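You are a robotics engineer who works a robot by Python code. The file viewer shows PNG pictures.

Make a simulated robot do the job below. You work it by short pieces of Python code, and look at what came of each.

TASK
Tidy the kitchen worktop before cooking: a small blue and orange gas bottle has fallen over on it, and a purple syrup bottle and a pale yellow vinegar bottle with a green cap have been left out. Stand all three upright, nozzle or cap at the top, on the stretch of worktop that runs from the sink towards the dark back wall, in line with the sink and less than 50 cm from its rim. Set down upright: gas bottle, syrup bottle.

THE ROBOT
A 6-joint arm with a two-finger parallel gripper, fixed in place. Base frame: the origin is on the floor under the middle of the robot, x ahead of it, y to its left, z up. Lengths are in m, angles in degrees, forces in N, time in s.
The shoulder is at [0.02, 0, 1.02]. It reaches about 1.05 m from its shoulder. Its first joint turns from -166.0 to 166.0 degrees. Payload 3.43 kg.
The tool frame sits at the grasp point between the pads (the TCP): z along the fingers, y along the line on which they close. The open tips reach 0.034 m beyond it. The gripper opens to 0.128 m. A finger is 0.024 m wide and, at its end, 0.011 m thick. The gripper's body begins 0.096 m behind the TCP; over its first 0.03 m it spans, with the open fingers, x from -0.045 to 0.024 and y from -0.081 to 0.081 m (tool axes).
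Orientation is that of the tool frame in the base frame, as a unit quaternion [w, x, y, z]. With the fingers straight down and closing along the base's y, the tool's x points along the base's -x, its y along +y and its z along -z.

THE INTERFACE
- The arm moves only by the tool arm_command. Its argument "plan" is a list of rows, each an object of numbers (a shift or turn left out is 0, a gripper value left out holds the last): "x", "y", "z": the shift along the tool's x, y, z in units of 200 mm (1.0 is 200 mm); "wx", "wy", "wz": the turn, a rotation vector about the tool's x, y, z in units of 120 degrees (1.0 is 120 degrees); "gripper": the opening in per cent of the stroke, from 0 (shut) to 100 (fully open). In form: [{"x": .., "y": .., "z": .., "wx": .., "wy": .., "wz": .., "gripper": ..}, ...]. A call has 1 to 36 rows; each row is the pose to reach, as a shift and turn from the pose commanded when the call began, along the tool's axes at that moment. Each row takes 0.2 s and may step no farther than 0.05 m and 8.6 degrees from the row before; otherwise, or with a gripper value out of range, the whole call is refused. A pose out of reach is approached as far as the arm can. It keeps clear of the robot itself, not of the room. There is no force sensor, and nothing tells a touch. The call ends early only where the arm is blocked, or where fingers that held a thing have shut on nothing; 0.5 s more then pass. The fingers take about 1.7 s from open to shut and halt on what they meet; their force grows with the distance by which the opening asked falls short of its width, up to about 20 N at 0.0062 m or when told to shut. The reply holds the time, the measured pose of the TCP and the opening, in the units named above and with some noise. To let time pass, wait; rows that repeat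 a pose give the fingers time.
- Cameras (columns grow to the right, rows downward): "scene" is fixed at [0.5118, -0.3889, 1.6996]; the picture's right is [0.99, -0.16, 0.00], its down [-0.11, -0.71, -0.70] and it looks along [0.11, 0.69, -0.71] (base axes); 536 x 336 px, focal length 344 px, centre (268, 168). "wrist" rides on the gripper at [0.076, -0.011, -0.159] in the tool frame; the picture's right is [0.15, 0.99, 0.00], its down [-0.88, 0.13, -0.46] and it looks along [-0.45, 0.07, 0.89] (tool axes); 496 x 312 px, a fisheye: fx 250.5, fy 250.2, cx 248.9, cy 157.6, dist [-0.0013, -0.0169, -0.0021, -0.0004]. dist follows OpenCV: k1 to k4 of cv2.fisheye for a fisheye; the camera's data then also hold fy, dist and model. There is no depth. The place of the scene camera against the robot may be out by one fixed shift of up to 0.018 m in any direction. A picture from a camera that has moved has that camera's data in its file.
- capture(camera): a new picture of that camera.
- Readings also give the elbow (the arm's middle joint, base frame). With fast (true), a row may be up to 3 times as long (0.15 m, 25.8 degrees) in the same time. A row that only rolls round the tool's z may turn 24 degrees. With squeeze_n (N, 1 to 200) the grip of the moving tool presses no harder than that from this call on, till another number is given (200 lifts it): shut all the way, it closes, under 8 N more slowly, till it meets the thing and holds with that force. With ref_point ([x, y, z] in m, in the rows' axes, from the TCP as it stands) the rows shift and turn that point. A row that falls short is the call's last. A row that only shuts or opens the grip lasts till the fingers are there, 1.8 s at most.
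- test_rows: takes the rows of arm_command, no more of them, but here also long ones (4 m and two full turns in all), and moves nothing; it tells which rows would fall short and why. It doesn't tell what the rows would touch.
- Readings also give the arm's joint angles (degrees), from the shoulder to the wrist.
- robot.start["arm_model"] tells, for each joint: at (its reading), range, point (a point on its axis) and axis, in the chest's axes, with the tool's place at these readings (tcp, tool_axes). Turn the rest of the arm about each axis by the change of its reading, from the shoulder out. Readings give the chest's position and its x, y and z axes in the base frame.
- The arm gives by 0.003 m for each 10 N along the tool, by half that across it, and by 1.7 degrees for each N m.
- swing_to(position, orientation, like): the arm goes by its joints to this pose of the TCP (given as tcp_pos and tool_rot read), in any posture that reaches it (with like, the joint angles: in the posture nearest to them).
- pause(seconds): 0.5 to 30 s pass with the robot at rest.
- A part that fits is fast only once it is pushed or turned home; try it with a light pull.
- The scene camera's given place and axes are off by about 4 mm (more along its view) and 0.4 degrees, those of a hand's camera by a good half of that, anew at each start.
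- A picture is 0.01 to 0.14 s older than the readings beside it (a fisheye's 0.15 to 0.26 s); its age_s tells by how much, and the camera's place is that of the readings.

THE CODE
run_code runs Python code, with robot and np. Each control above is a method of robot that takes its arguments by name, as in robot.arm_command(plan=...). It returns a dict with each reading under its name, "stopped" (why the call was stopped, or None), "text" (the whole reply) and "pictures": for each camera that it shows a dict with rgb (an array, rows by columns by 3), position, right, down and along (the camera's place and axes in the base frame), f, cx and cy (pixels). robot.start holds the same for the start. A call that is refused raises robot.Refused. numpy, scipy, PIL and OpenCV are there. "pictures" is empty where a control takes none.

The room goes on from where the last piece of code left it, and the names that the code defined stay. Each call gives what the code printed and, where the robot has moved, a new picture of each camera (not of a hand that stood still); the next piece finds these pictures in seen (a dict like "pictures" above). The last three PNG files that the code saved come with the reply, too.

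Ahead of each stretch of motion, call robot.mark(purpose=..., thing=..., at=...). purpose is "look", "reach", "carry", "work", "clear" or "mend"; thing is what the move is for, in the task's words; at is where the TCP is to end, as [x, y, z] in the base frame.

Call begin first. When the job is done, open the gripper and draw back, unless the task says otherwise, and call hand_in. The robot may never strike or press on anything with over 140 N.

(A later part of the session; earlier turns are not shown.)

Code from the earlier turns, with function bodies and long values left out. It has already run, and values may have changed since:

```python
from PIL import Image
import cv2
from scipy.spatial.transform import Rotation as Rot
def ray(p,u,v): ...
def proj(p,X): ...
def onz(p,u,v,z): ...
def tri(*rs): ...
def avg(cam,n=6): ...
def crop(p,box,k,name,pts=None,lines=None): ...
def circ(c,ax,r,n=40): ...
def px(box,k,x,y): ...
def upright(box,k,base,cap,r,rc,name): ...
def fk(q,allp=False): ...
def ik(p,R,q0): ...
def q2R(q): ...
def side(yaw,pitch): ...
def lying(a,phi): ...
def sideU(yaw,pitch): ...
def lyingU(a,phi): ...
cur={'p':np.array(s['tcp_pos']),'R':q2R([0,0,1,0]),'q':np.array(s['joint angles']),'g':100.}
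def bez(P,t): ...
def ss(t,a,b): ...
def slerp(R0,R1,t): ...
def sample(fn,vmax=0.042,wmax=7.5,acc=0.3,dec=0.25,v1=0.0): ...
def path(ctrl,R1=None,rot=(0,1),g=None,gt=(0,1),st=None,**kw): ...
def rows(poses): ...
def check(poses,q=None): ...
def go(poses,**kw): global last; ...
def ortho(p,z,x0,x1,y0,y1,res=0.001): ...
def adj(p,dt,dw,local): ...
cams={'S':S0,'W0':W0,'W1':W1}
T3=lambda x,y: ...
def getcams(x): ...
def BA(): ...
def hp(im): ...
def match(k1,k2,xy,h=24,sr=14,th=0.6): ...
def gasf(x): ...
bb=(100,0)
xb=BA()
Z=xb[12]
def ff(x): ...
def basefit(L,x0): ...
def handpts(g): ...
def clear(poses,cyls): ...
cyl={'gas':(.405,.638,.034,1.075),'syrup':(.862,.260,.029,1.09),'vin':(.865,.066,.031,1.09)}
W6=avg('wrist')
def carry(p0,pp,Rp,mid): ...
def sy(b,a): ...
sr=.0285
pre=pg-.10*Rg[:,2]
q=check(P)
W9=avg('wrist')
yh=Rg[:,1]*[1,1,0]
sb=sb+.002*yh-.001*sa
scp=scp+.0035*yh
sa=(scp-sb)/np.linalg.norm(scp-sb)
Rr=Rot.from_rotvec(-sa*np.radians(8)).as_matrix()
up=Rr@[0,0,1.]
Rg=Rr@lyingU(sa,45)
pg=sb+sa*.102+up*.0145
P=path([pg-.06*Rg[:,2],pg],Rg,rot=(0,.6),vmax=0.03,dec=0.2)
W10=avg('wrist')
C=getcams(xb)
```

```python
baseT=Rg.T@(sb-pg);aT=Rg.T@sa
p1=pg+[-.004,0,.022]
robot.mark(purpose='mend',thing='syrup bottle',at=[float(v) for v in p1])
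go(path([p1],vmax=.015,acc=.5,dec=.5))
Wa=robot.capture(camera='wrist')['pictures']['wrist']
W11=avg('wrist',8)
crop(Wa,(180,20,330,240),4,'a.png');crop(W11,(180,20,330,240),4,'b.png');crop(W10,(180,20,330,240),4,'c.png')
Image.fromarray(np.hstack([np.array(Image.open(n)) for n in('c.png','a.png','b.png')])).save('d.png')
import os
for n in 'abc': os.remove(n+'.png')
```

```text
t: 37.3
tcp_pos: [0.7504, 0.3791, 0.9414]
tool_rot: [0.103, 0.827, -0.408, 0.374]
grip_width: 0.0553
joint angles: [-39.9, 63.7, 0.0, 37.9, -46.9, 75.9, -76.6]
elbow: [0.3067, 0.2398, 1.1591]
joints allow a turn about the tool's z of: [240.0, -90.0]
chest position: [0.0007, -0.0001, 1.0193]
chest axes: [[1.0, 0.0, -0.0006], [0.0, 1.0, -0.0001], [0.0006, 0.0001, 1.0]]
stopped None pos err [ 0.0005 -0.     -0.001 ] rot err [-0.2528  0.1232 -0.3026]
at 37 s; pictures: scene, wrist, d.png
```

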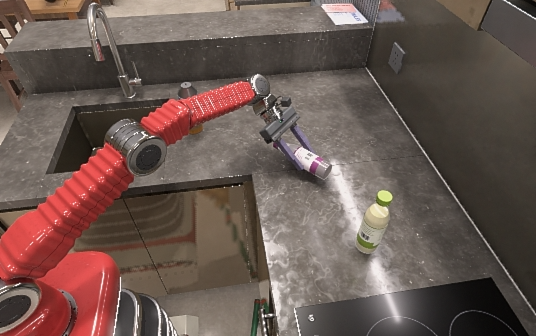

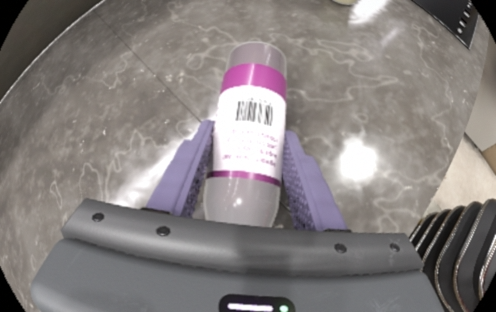

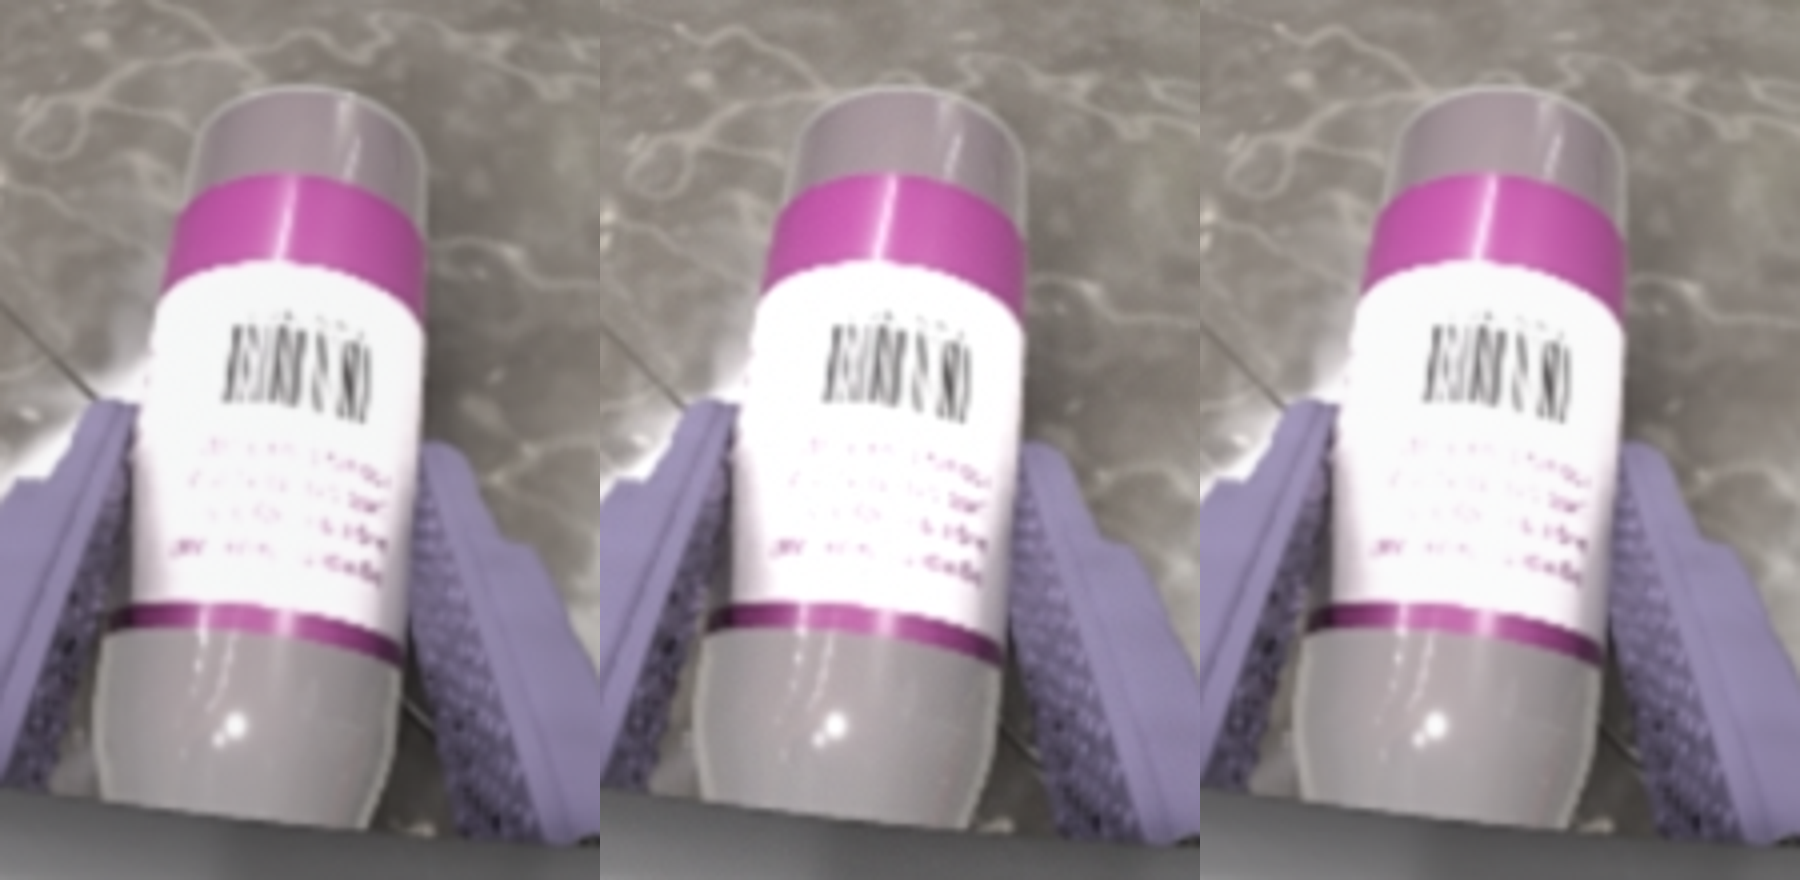

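```python
cams['W6']=W6;cams['W11']=W11;C=getcams(xb)
# tool-frame camera (same for all wrist pictures)
def toolcam(c,p,R):
    q=dict(c);q['position']=R.T@(c['position']-p)
    for k in('right','down','along'): q[k]=R.T@c[k]
    return q
TC=toolcam(C['W11'],np.array(last['tcp_pos']),q2R(last['tool_rot']));U=sideU(0,45)
def hgt(uv,d):  # height below the TCP of a point on the near side of the bottle whose axis is d ahead
    o,r_=ray(TC,*px(bb,4,*uv));o=U@o;r_=U@r_;return (o+r_*(d-sr-o[0])/r_[0])[2]
print([round(hgt(uv,.005),4) for uv in[(628,124),(618,215),(565,682)]],[round(hgt(uv,.0148),4) for uv in[(622,166),(612,253),(562,707)]])
Rp=sideU(72,45);pp=np.array([.555,.638,Z])-Rp@baseT;print(pp,U@baseT)
P=path([[.70,.40,.965],[.60,.52,1.02],pp+[0,0,.04],pp+[0,0,.018]],Rp,rot=(0,.85),vmax=.026,wmax=6.5,acc=.25)
check(P);clear(P+[(pp,Rp,68)],{k:cyl[k] for k in('gas',)})
print(np.array([min(circ(p+R@(baseT+aT*h),R@aT,sr)[:,2].min() for h in (0,.15))-Z for p,R,g in P]))
print(robot.test_rows(plan=rows(P))['text'])
```

```text
[np.float64(-0.1025), np.float64(-0.0762), np.float64(0.0153)] [np.float64(-0.0994), np.float64(-0.0746), np.float64(0.0168)]
[0.5505 0.6242 0.9788] [ 0.0145  0.     -0.102 ]
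[0.7466 0.3806 0.9439] [-40.  63.  39. -47.  75. -76.] 0.000 0
[0.7383 0.3853 0.9478] [-41.  62.  41. -46.  75. -75.] 0.000 0
[0.7256 0.3943 0.9539] [-41.  60.  42. -43.  76. -74.] 0.000 0
[0.71   0.4075 0.9613] [-42.  58.  42. -39.  76. -71.] 0.000 0
[0.6958 0.4212 0.9681] [-42.  57.  43. -33.  76. -69.] 0.000 0
[0.6832 0.4342 0.9739] [-42.  55.  44. -28.  75. -67.] 0.000 0
[0.6717 0.447  0.979 ] [-41.  53.  45. -23.  74. -64.] 0.000 0
[0.6608 0.4597 0.9837] [-41.  52.  47. -19.  72. -62.] 0.000 0
[0.6505 0.4722 0.988 ] [-41.  50.  49. -14.  70. -60.] 0.000 0
[0.6405 0.4849 0.992 ] [-41.  48.  51.  -9.  67. -57.] 0.000 0
[0.6308 0.4976 0.9956] [-40.  46.  54.  -4.  63. -56.] 0.000 0
[0.6213 0.5104 0.9989] [-40.  44.  57.   1.  59. -54.] 0.000 0
[0.612  0.5235 1.0018] [-40.  42.  61.   6.  55. -53.] 0.000 0
[0.6027 0.537  1.0044] [-40.  41.  64.  12.  51. -53.] 0.000 0
[0.5934 0.551  1.0067] [-40.  39.  68.  18.  46. -53.] 0.000 0
[0.5838 0.5659 1.0084] [-40.  38.  71.  25.  42. -54.] 0.000 0
[0.5735 0.5827 1.0093] [-41.  37.  75.  33.  37. -56.] 0.000 0
[0.5626 0.6015 1.0086] [-42.  37.  77.  40.  33. -59.] 0.000 0
[0.5549 0.6157 1.0054] [-43.  37.  77.  42.  31. -59.] 0.000 0
[0.551  0.6232 1.0002] [-44.  38.  77.  41.  31. -58.] 0.000 0
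[0.5505 0.6242 0.9968] [-44.  38.  77.  42.  30. -58.] 0.000 0
gas [232 224 211 194 179 167 158 151 147 139 130 118 107  97  88  78  68  55  40  32  31  24]
[0.024  0.0264 0.0278 0.0272 0.0251 0.0227 0.0203 0.0181 0.0164 0.0152 0.0147 0.0149 0.0159 0.0176 0.0202 0.0233 0.0268 0.029  0.0266 0.0214 0.018 ]
every row is in reach
at 37 s; pictures: scene, wrist
```

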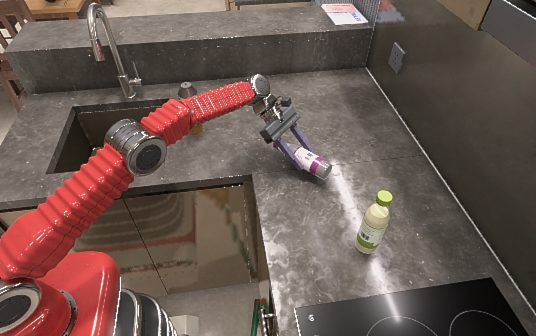

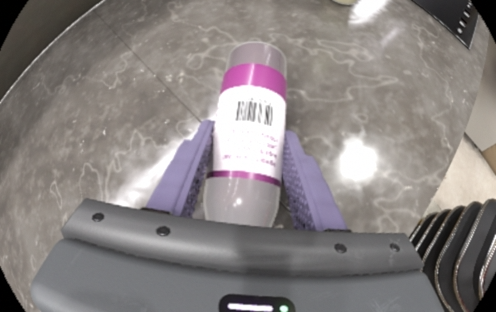

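```python
pp[2]=.9805
P=path([[.70,.40,.985],[.60,.52,1.035],pp+[0,0,.045],pp+[0,0,.016]],Rp,rot=(0,.85),vmax=.026,wmax=6.5,acc=.25)
robot.mark(purpose='carry',thing='syrup bottle',at=[float(v) for v in pp])
go(P)
W12=avg('wrist');S12=avg('scene');cams['W12']=W12;cams['S12']=S12;C=getcams(xb)
L=sy(np.array(last['tcp_pos'])+Rp@baseT,np.array([0,0,1.]))
crop(C['W12'],(100,0,400,260),4,'a.png',lines=L);crop(C['S12'],(170,55,270,155),9,'b.png',lines=L)
```

```text
t: 42.0
tcp_pos: [0.5514, 0.6226, 0.9953]
tool_rot: [0.31, -0.542, 0.749, 0.223]
grip_width: 0.0553
joint angles: [-43.7, 38.1, 0.0, 76.8, 41.1, 30.2, -57.8]
elbow: [0.2215, 0.1952, 1.307]
joints allow a turn about the tool's z of: [230.0, -110.0]
chest position: [0.0006, -0.0001, 1.0193]
chest axes: [[1.0, 0.0, -0.0005], [0.0, 1.0, -0.0002], [0.0005, 0.0002, 1.0]]
stopped None pos err [ 0.0009 -0.0016 -0.0012] rot err [-0.1441 -0.0725 -0.2657]
at 42 s; pictures: scene, wrist, a.png, b.png
```

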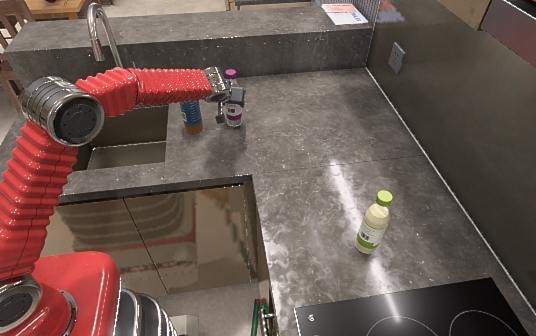

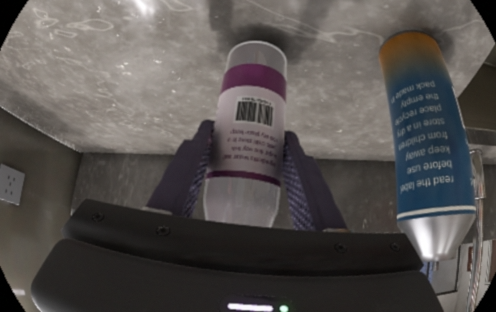

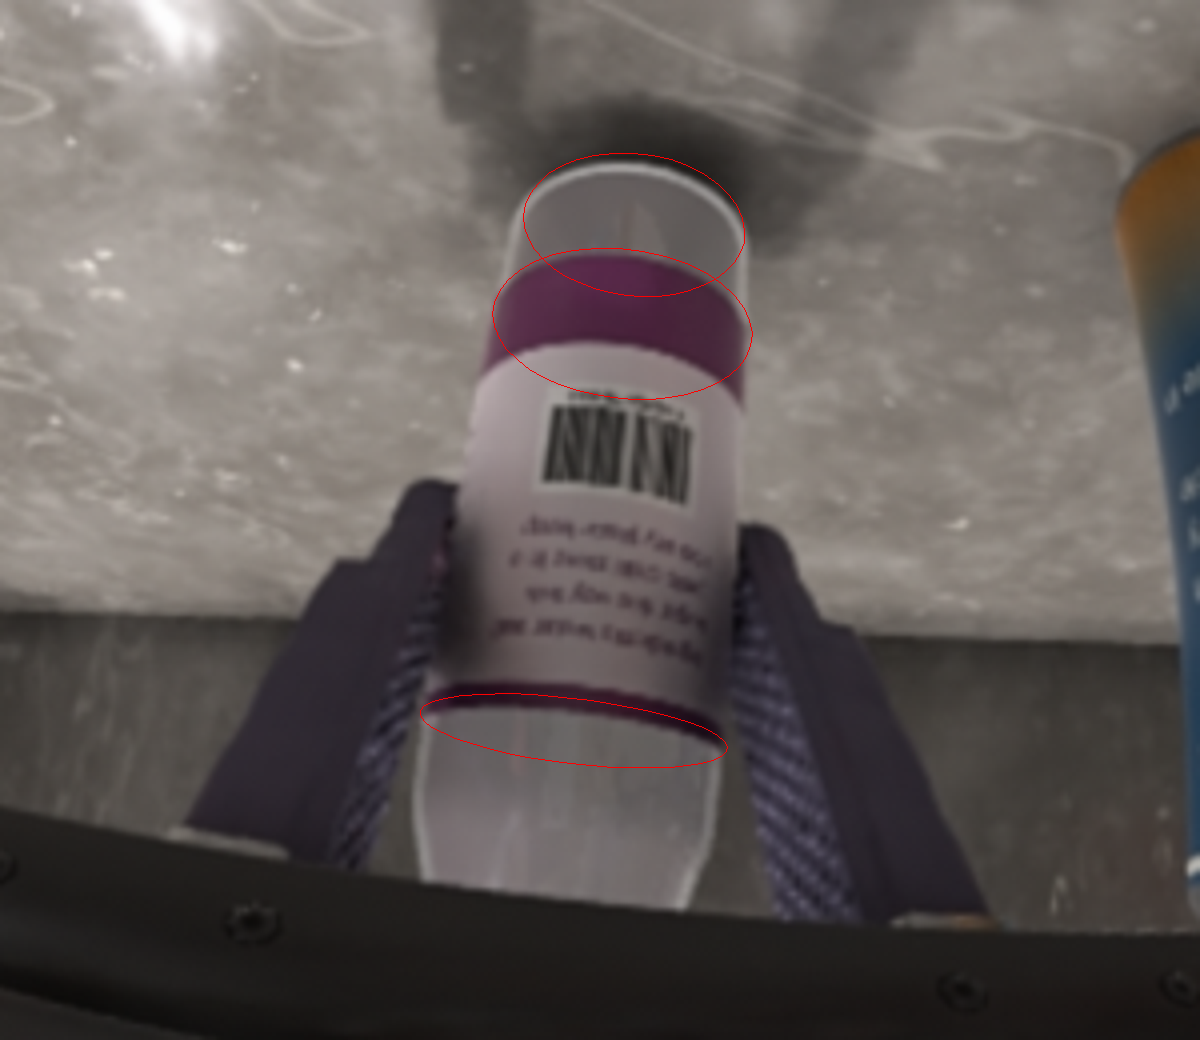

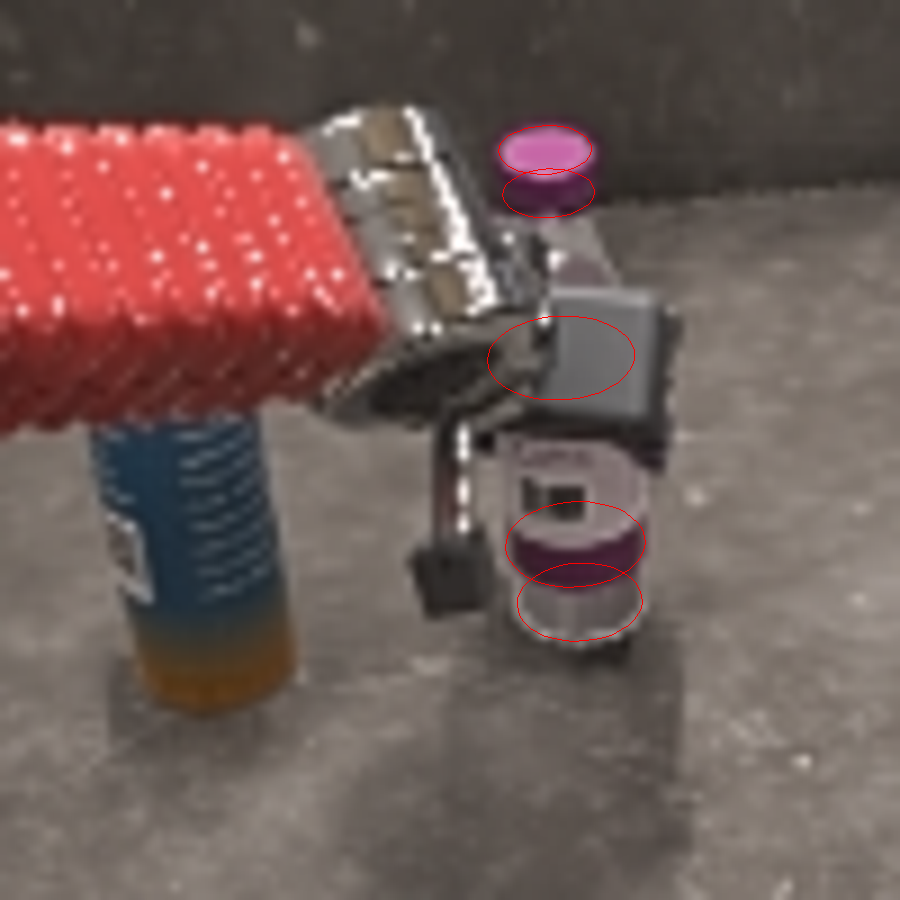

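```python
pp[2]=.9795
robot.mark(purpose='carry',thing='syrup bottle',at=[float(v) for v in pp])
go(path([pp],vmax=0.010,acc=.5,dec=.25))
W13=avg('wrist');crop(W13,(100,0,400,260),4,'a.png')
```

```text
t: 43.2
tcp_pos: [0.552, 0.6235, 0.982]
tool_rot: [0.31, -0.542, 0.748, 0.224]
grip_width: 0.0553
joint angles: [-43.8, 38.7, 0.0, 78.0, 43.5, 28.7, -60.4]
elbow: [0.2237, 0.195, 1.3042]
joints allow a turn about the tool's z of: [230.0, -110.0]
chest position: [0.0004, -0.0002, 1.0193]
chest axes: [[1.0, 0.0, -0.0003], [0.0, 1.0, 0.0], [0.0003, 0.0, 1.0]]
stopped None pos err [ 0.0015 -0.0007  0.0025] rot err [-0.0327 -0.0458 -0.1681]
at 43 s; pictures: scene, wrist, a.png
```

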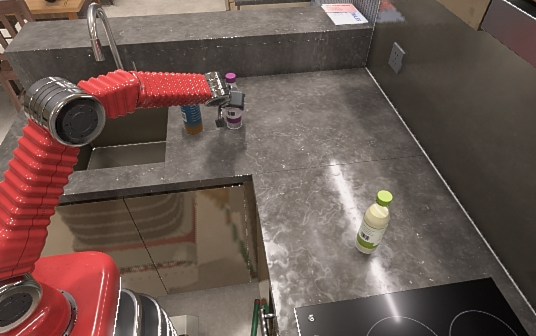

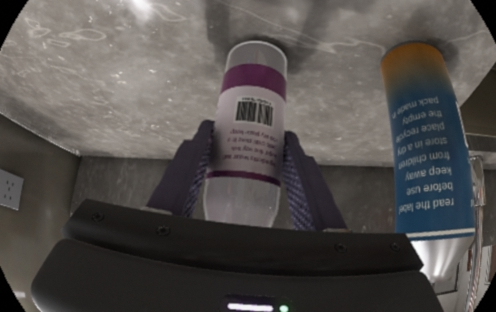

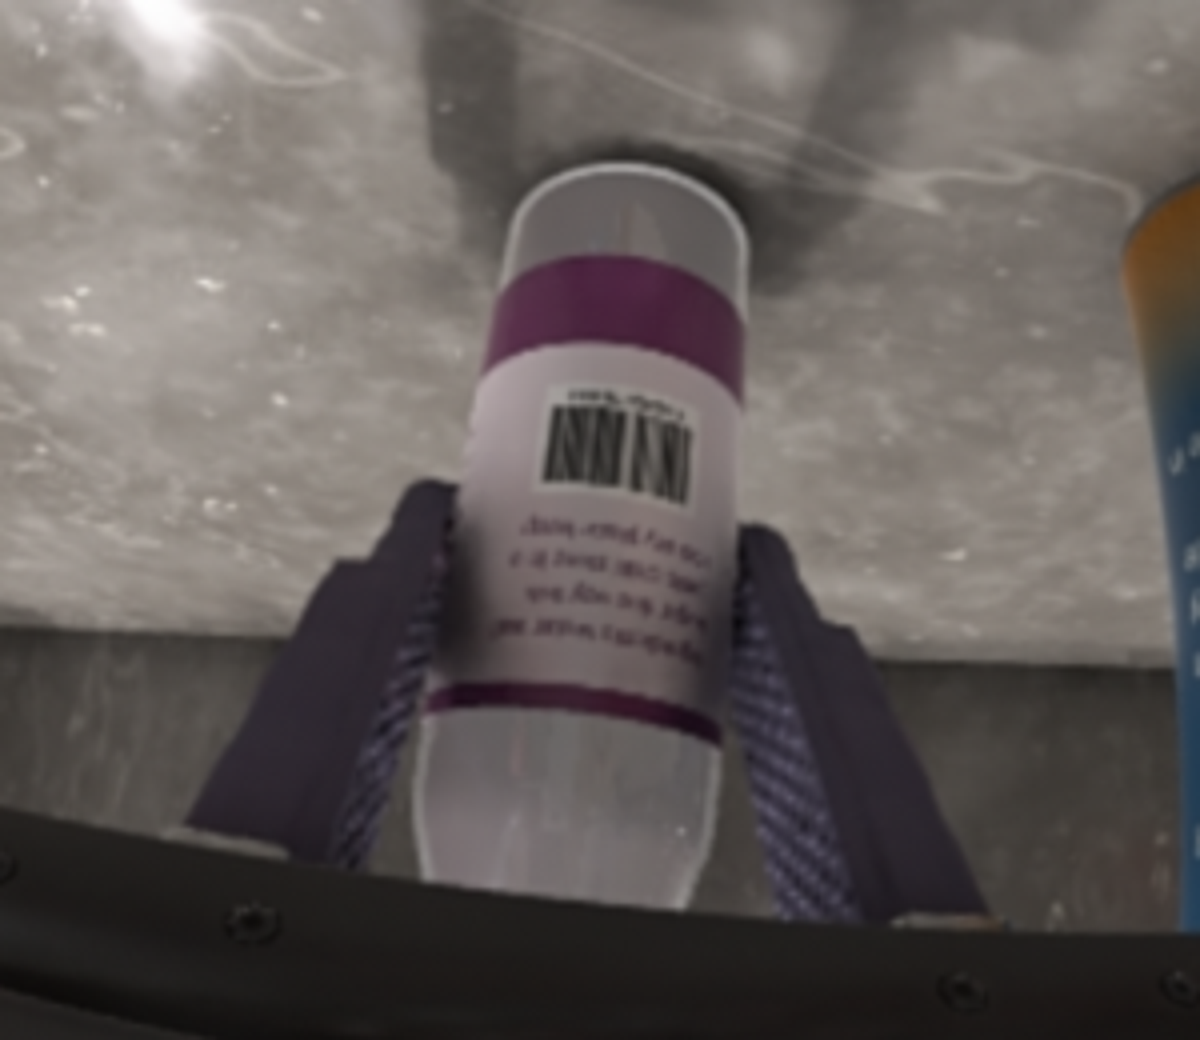

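```python
cyl['syrup']=(.556,.637,.029,1.09)
st=dict(cur);st['g']=70
Pa=[(cur['p'],cur['R'],70)]+path([cur['p']-0.12*cur['R'][:,2]],st=st,dec=.4)
Rv=sideU(12,45);pv=np.array([.8648,.066,Z+0.098])-0.008*Rv[:,2];pre=pv-0.115*Rv[:,2]
st=dict(p=Pa[-1][0],R=Pa[-1][1],g=70)
Pb=path([[.54,.42,1.09],[.68,.04,1.11],pre],Rv,st=st,acc=.4)
clear(Pa+Pb,cyl)
tr=robot.test_rows(plan=rows(Pa+Pb))['text'];print(tr);assert 'every row' in tr
print(ik(np.array([.70,.633,.98]),sideU(70,45),cur['q']))
robot.mark(purpose='clear',thing='syrup bottle',at=[float(v) for v in Pa[-1][0]])
go(Pa)
if last['stopped'] is None:
    robot.mark(purpose='reach',thing='vinegar bottle',at=[float(v) for v in pv])
    go(Pb)
W14=avg('wrist');S14=avg('scene');cams['W14']=W14;cams['S14']=S14;C=getcams(xb)
crop(C['W14'],(100,0,400,260),4,'a.png',lines=[circ([.8653,.066,Z+h],[0,0,1],r_) for h,r_ in((0,.03),(.05,.03),(.1,.03),(.2125,.017))])
crop(C['S14'],(170,55,270,155),9,'b.png')
```

```text
gas [ 24  26  35  44  46  52  54  62  82 117 156 196 237 279 320 361 403 440 471 502 530 546 552 553]
syrup [ 15  15  15  18  33  45  50  57  72 100 130 164 199 236 275 315 356 395 434 467 490 503 508 509]
vin [456 454 446 436 424 419 417 410 391 365 340 312 286 263 233 196 162 127  97  75  61  51  43  40]
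every row is in reach
(array([-36.966 ,  62.5603,   0.    ,  34.7525,  31.6278,  47.3286, -47.3589]), np.float64(2.9370883374378044e-10))
t: 45.8
tcp_pos: [0.5242, 0.5441, 1.0648]
tool_rot: [0.312, -0.541, 0.748, 0.225]
grip_width: 0.0891
joint angles: [-40.0, 24.1, 0.0, 89.5, 42.7, 33.3, -61.3]
elbow: [0.1722, 0.1288, 1.3675]
joints allow a turn about the tool's z of: [230.0, -110.0]
chest position: [0.0004, -0.0001, 1.0193]
chest axes: [[1.0, 0.0, -0.0003], [0.0, 1.0, 0.0], [0.0003, 0.0, 1.0]]
stopped None pos err [-0.0001  0.0006  0.0004] rot err [ 0.2129 -0.129  -0.2698]
t: 49.7
tcp_pos: [0.779, 0.0468, 1.0629]
tool_rot: [0.381, -0.097, 0.919, 0.04]
grip_width: 0.0891
joint angles: [-1.0, 24.5, 0.0, 89.2, 20.3, 23.2, -26.7]
elbow: [0.2202, 0.0052, 1.3628]
joints allow a turn about the tool's z of: [200.0, -140.0]
chest position: [0.0005, -0.0002, 1.0193]
chest axes: [[1.0, 0.0, -0.0004], [0.0, 1.0, 0.0], [0.0004, 0.0, 1.0]]
stopped None pos err [-0.0007 -0.0011  0.0011] rot err [-0.0151 -0.0375  0.0411]
at 50 s; pictures: scene, wrist, a.png, b.png
```

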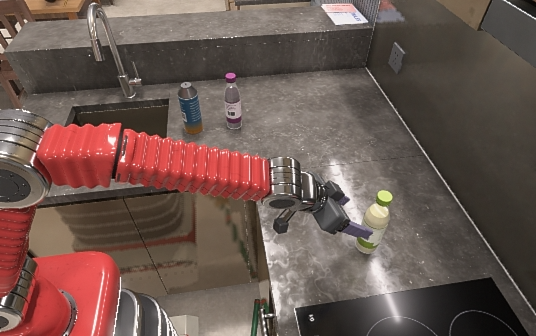

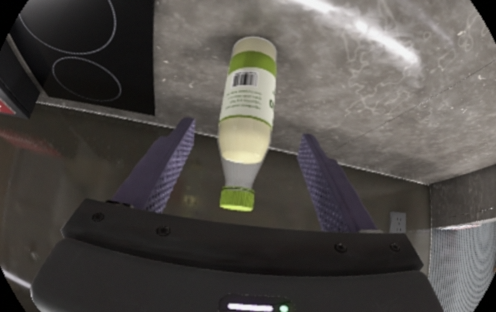

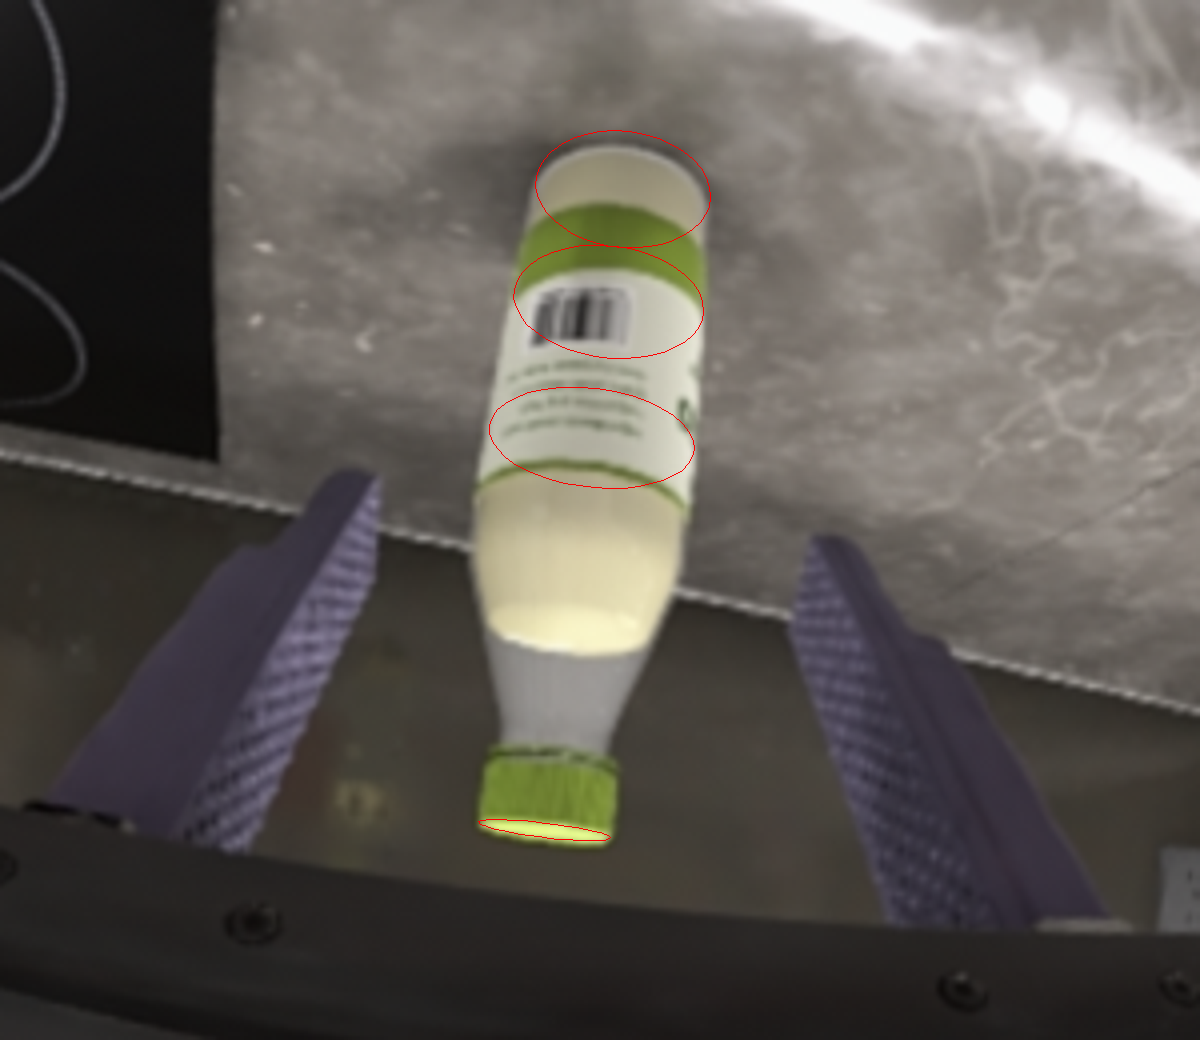

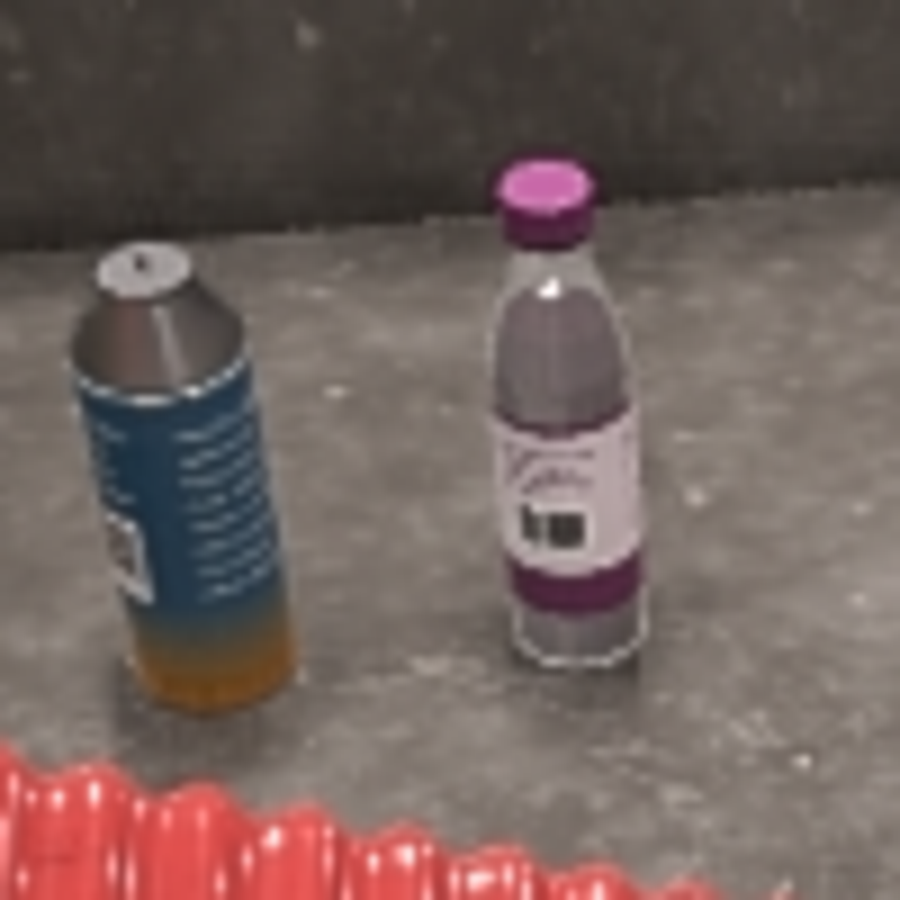

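```python
baseT=U.T@np.array([.013,0,-.103]);pv=np.array([.865,.066,Z])-Rv@baseT
robot.mark(purpose='reach',thing='vinegar bottle',at=[float(v) for v in pv])
P=path([pv],vmax=0.03,dec=0.2);P.append((pv,Rv,0))
go(P);zv=last['tcp_pos'][2]
W15=avg('wrist');crop(W15,(100,0,400,260),4,'a.png')
```

```text
t: 53.0
tcp_pos: [0.8516, 0.063, 0.9808]
tool_rot: [0.38, -0.096, 0.919, 0.038]
grip_width: 0.0591
joint angles: [-2.4, 38.8, 0.0, 78.0, 19.9, 19.6, -25.6]
elbow: [0.3004, 0.0121, 1.3023]
joints allow a turn about the tool's z of: [200.0, -140.0]
chest position: [0.0007, -0.0002, 1.0193]
chest axes: [[1.0, 0.0, -0.0006], [0.0, 1.0, 0.0], [0.0006, 0.0, 1.0]]
stopped None pos err [-0.0007 -0.0003  0.001 ] rot err [-0.1931  0.0502 -0.1468]
at 53 s; pictures: scene, wrist, a.png
```

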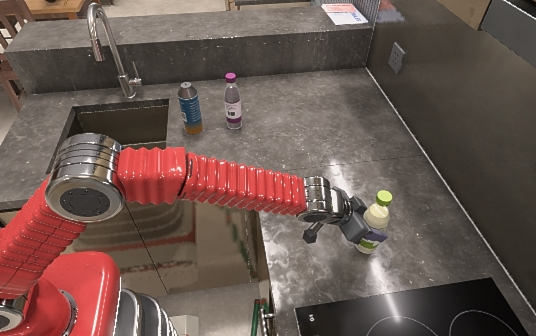

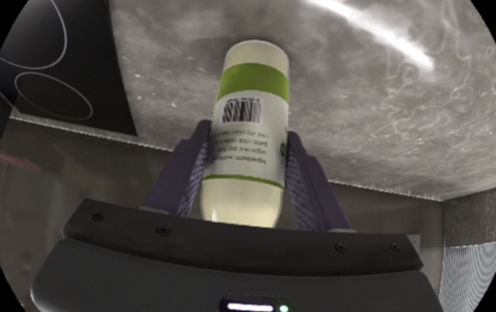

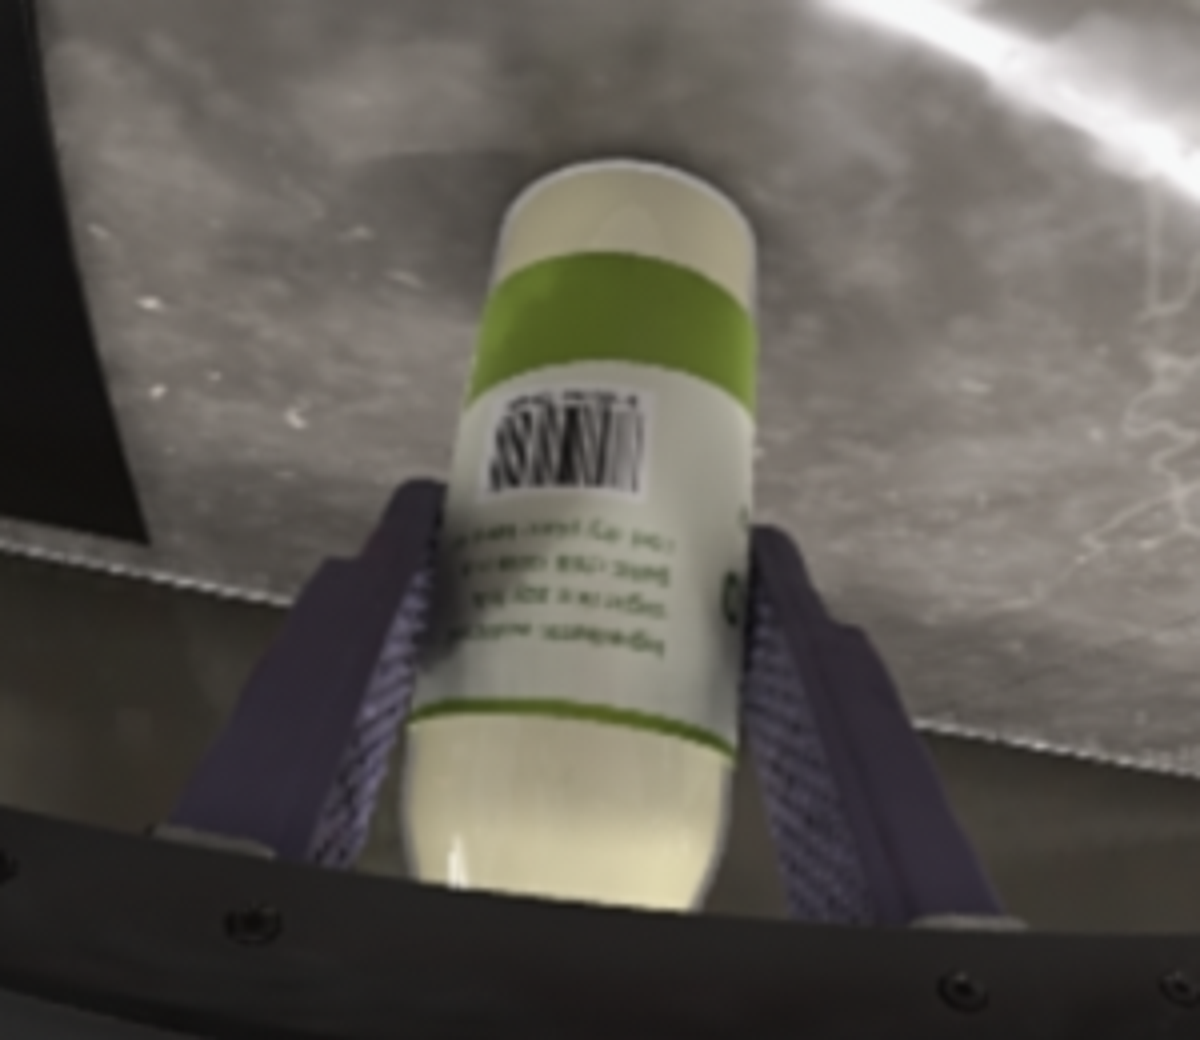

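```python
def slip(A,B):
    a=cv2.cvtColor(A['rgb'],cv2.COLOR_RGB2GRAY)[94:128,218:266];b=cv2.cvtColor(B['rgb'],cv2.COLOR_RGB2GRAY)[74:148,208:276]
    _,v,_,(i,j)=cv2.minMaxLoc(cv2.matchTemplate(b,a,cv2.TM_CCOEFF_NORMED));return v,i-10,j-20
Rp=sideU(72,45);pp=np.array([.705,.637,Z])-Rp@baseT;pp[2]=zv-.002
robot.mark(purpose='carry',thing='vinegar bottle',at=[float(v) for v in pp])
go(path([pv+[-.002,.002,.022]],vmax=.015,acc=.5,dec=.5))
sl_=slip(W15,robot.capture(camera='wrist')['pictures']['wrist']);print(sl_)
assert sl_[0]>.8 and abs(sl_[2])<=1
P=path([[.83,.2,1.025],[.73,.50,1.025],pp+[0,0,.04],pp+[0,0,.016]],Rp,rot=(0,.9),vmax=.029,wmax=6.5,acc=.2)
clear(P+[(pp,Rp,72)],{k:cyl[k] for k in('gas','syrup')})
tr=robot.test_rows(plan=rows(P+[(pp,Rp,0)]))['text'];print(tr);assert 'every row' in tr
go(P)
W16=avg('wrist');print(slip(W15,W16))
```

```text
t: 54.3
tcp_pos: [0.8493, 0.0651, 1.0018]
tool_rot: [0.379, -0.097, 0.919, 0.039]
grip_width: 0.0591
joint angles: [-2.5, 37.4, 0.0, 77.2, 17.8, 21.9, -23.3]
elbow: [0.2974, 0.0104, 1.3135]
joints allow a turn about the tool's z of: [190.0, -150.0]
chest position: [0.0007, -0.0002, 1.0193]
chest axes: [[1.0, 0.0, -0.0006], [0.0, 1.0, 0.0], [0.0006, 0.0, 1.0]]
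stopped None pos err [-0.001  -0.0002 -0.    ] rot err [-0.1426  0.162   0.0067]
(0.9962742328643799, 0, 0)
gas [559 550 537 520 498 475 453 431 410 389 369 349 329 310 291 272 254 237 221 205 191 180 172 167 167 167]
syrup [504 495 481 463 441 416 392 368 344 319 295 270 246 221 197 174 151 129 107  86  66  49  37  30  28  28]
every row is in reach
t: 59.7
tcp_pos: [0.7017, 0.6246, 0.9935]
tool_rot: [0.309, -0.543, 0.747, 0.226]
grip_width: 0.0591
joint angles: [-35.9, 61.7, 0.0, 34.1, 32.9, 50.2, -49.8]
elbow: [0.3185, 0.2137, 1.1777]
joints allow a turn about the tool's z of: [220.0, -120.0]
chest position: [0.0007, -0.0001, 1.0193]
chest axes: [[1.0, 0.0, -0.0006], [0.0, 1.0, -0.0001], [0.0006, 0.0001, 1.0]]
stopped None pos err [ 0.0007 -0.     -0.0013] rot err [0.0667 0.1031 0.0765]
(0.9147847294807434, 0, 0)
at 60 s; pictures: scene, wrist
```

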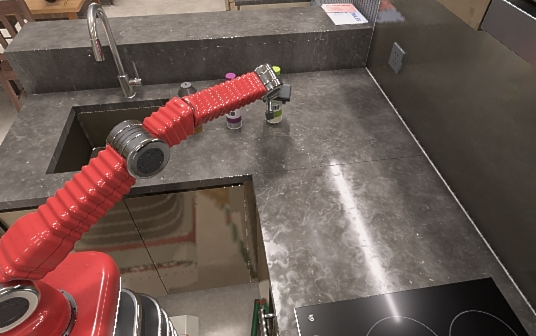

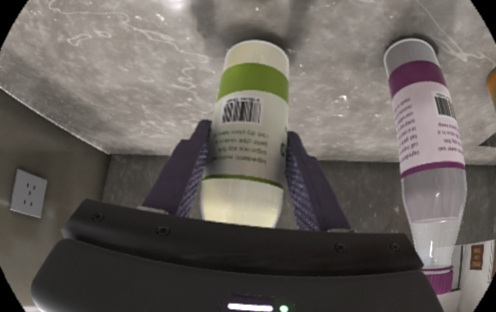

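```python
robot.mark(purpose='carry',thing='vinegar bottle',at=[float(v) for v in pp])
go(path([pp],vmax=0.010,acc=.5,dec=.25))
cyl['vin']=(.706,.637,.031,1.09)
st=dict(cur);st['g']=72
end=pp-0.17*Rp[:,2]+[0,-.02,.02]
Pa=[(cur['p'],cur['R'],72)]+path([pp-.12*Rp[:,2],end],st=st)
clear(Pa,cyl)
```

```text
t: 60.8
tcp_pos: [0.7018, 0.6234, 0.9812]
tool_rot: [0.31, -0.543, 0.747, 0.226]
grip_width: 0.0591
joint angles: [-36.0, 61.9, 0.0, 35.7, 33.7, 48.7, -51.0]
elbow: [0.3207, 0.2187, 1.1723]
joints allow a turn about the tool's z of: [220.0, -120.0]
chest position: [0.0006, -0.0001, 1.0193]
chest axes: [[1.0, 0.0, -0.0005], [0.0, 1.0, -0.0001], [0.0005, 0.0001, 1.0]]
stopped None pos err [ 0.0008 -0.0012  0.0024] rot err [0.1289 0.0174 0.0507]
gas [167 167 167 168 177 188 191 197 201 203]
syrup [28 28 31 46 49 60 70 79 86 89]
vin [14 14 14 17 31 51 70 84 93 97]
at 61 s; pictures: scene, wrist
```

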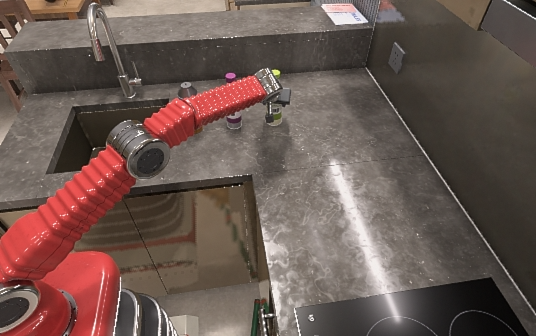

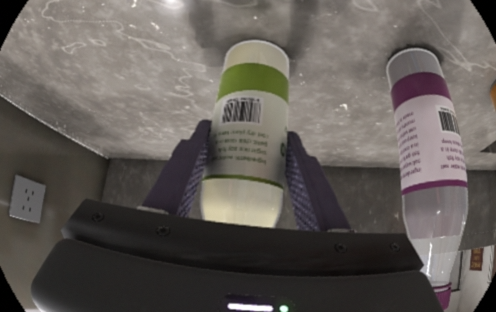

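```python
end=pp-0.19*Rp[:,2]+[0,-.05,0]
Pa=[(cur['p'],cur['R'],72)]+path([pp-.13*Rp[:,2],end],st=st,g=100,gt=(.6,1))
robot.mark(purpose='clear',thing='vinegar bottle',at=[float(v) for v in end])
go(Pa)
W17=avg('wrist');S17=avg('scene');cams['W17']=W17;cams['S17']=S17;C=getcams(xb)
L=[circ([x,y,Z+.002],[0,0,1],r_) for x,y,r_,t in cyl.values()]+[np.array([[x,y,z] for z in np.linspace(Z,t,8)]) for x,y,r_,t in cyl.values()]
crop(C['W17'],(0,0,496,312),3,'a.png',lines=L);crop(C['S17'],(130,40,330,180),6,'b.png',lines=L)
```

```text
t: 64.1
tcp_pos: [0.658, 0.447, 1.1131]
tool_rot: [0.309, -0.542, 0.749, 0.222]
grip_width: 0.1282
joint angles: [-25.6, 31.9, 0.0, 70.1, 40.5, 51.2, -64.6]
elbow: [0.2381, 0.1057, 1.3378]
joints allow a turn about the tool's z of: [230.0, -100.0]
chest position: [0.0005, -0.0001, 1.0193]
chest axes: [[1.0, 0.0, -0.0004], [0.0, 1.0, -0.0001], [0.0004, 0.0001, 1.0]]
stopped None pos err [-0.0015  0.0001 -0.0001] rot err [-0.292  -0.0491 -0.2756]
at 64 s; pictures: scene, wrist, a.png, b.png
```

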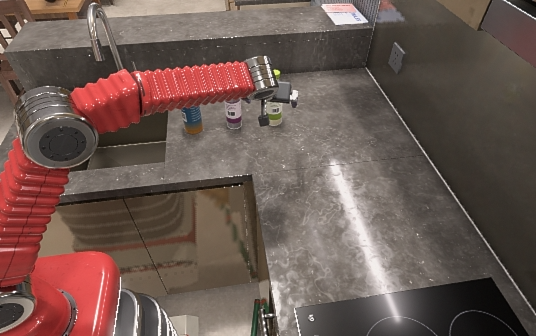

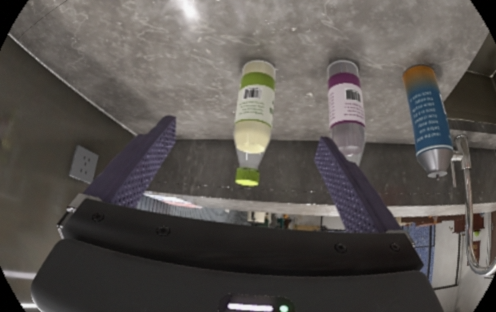

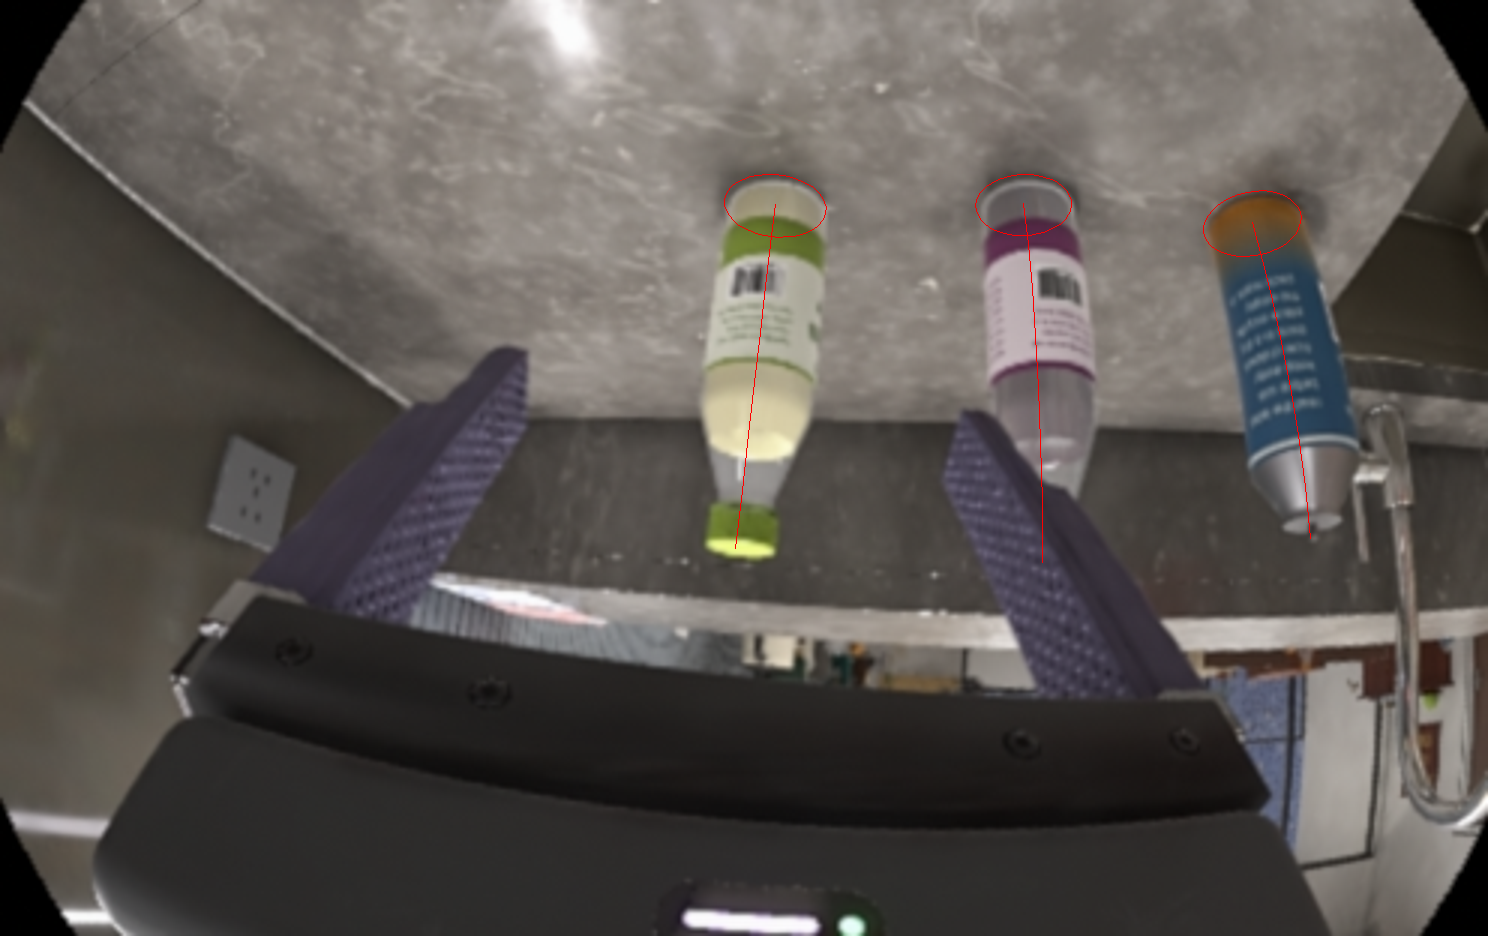

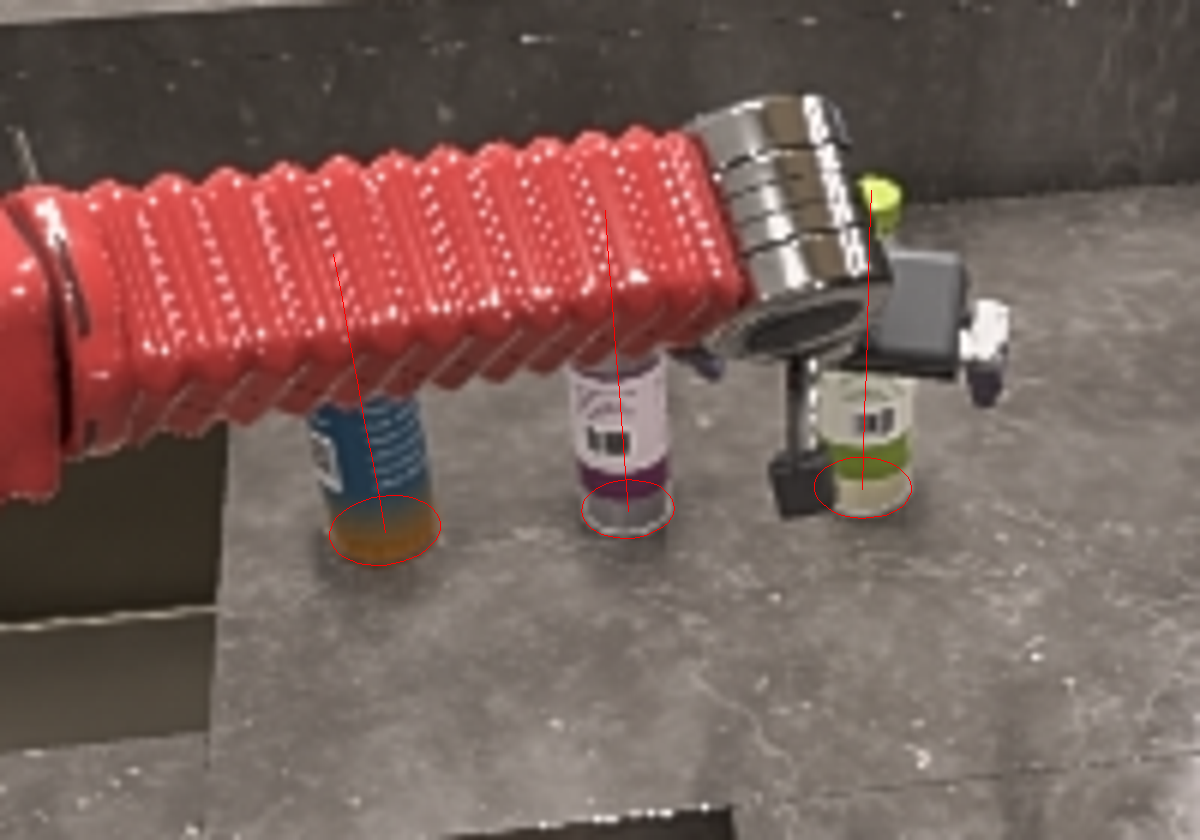

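Request:
hand_in()

```text
Handed in.
```

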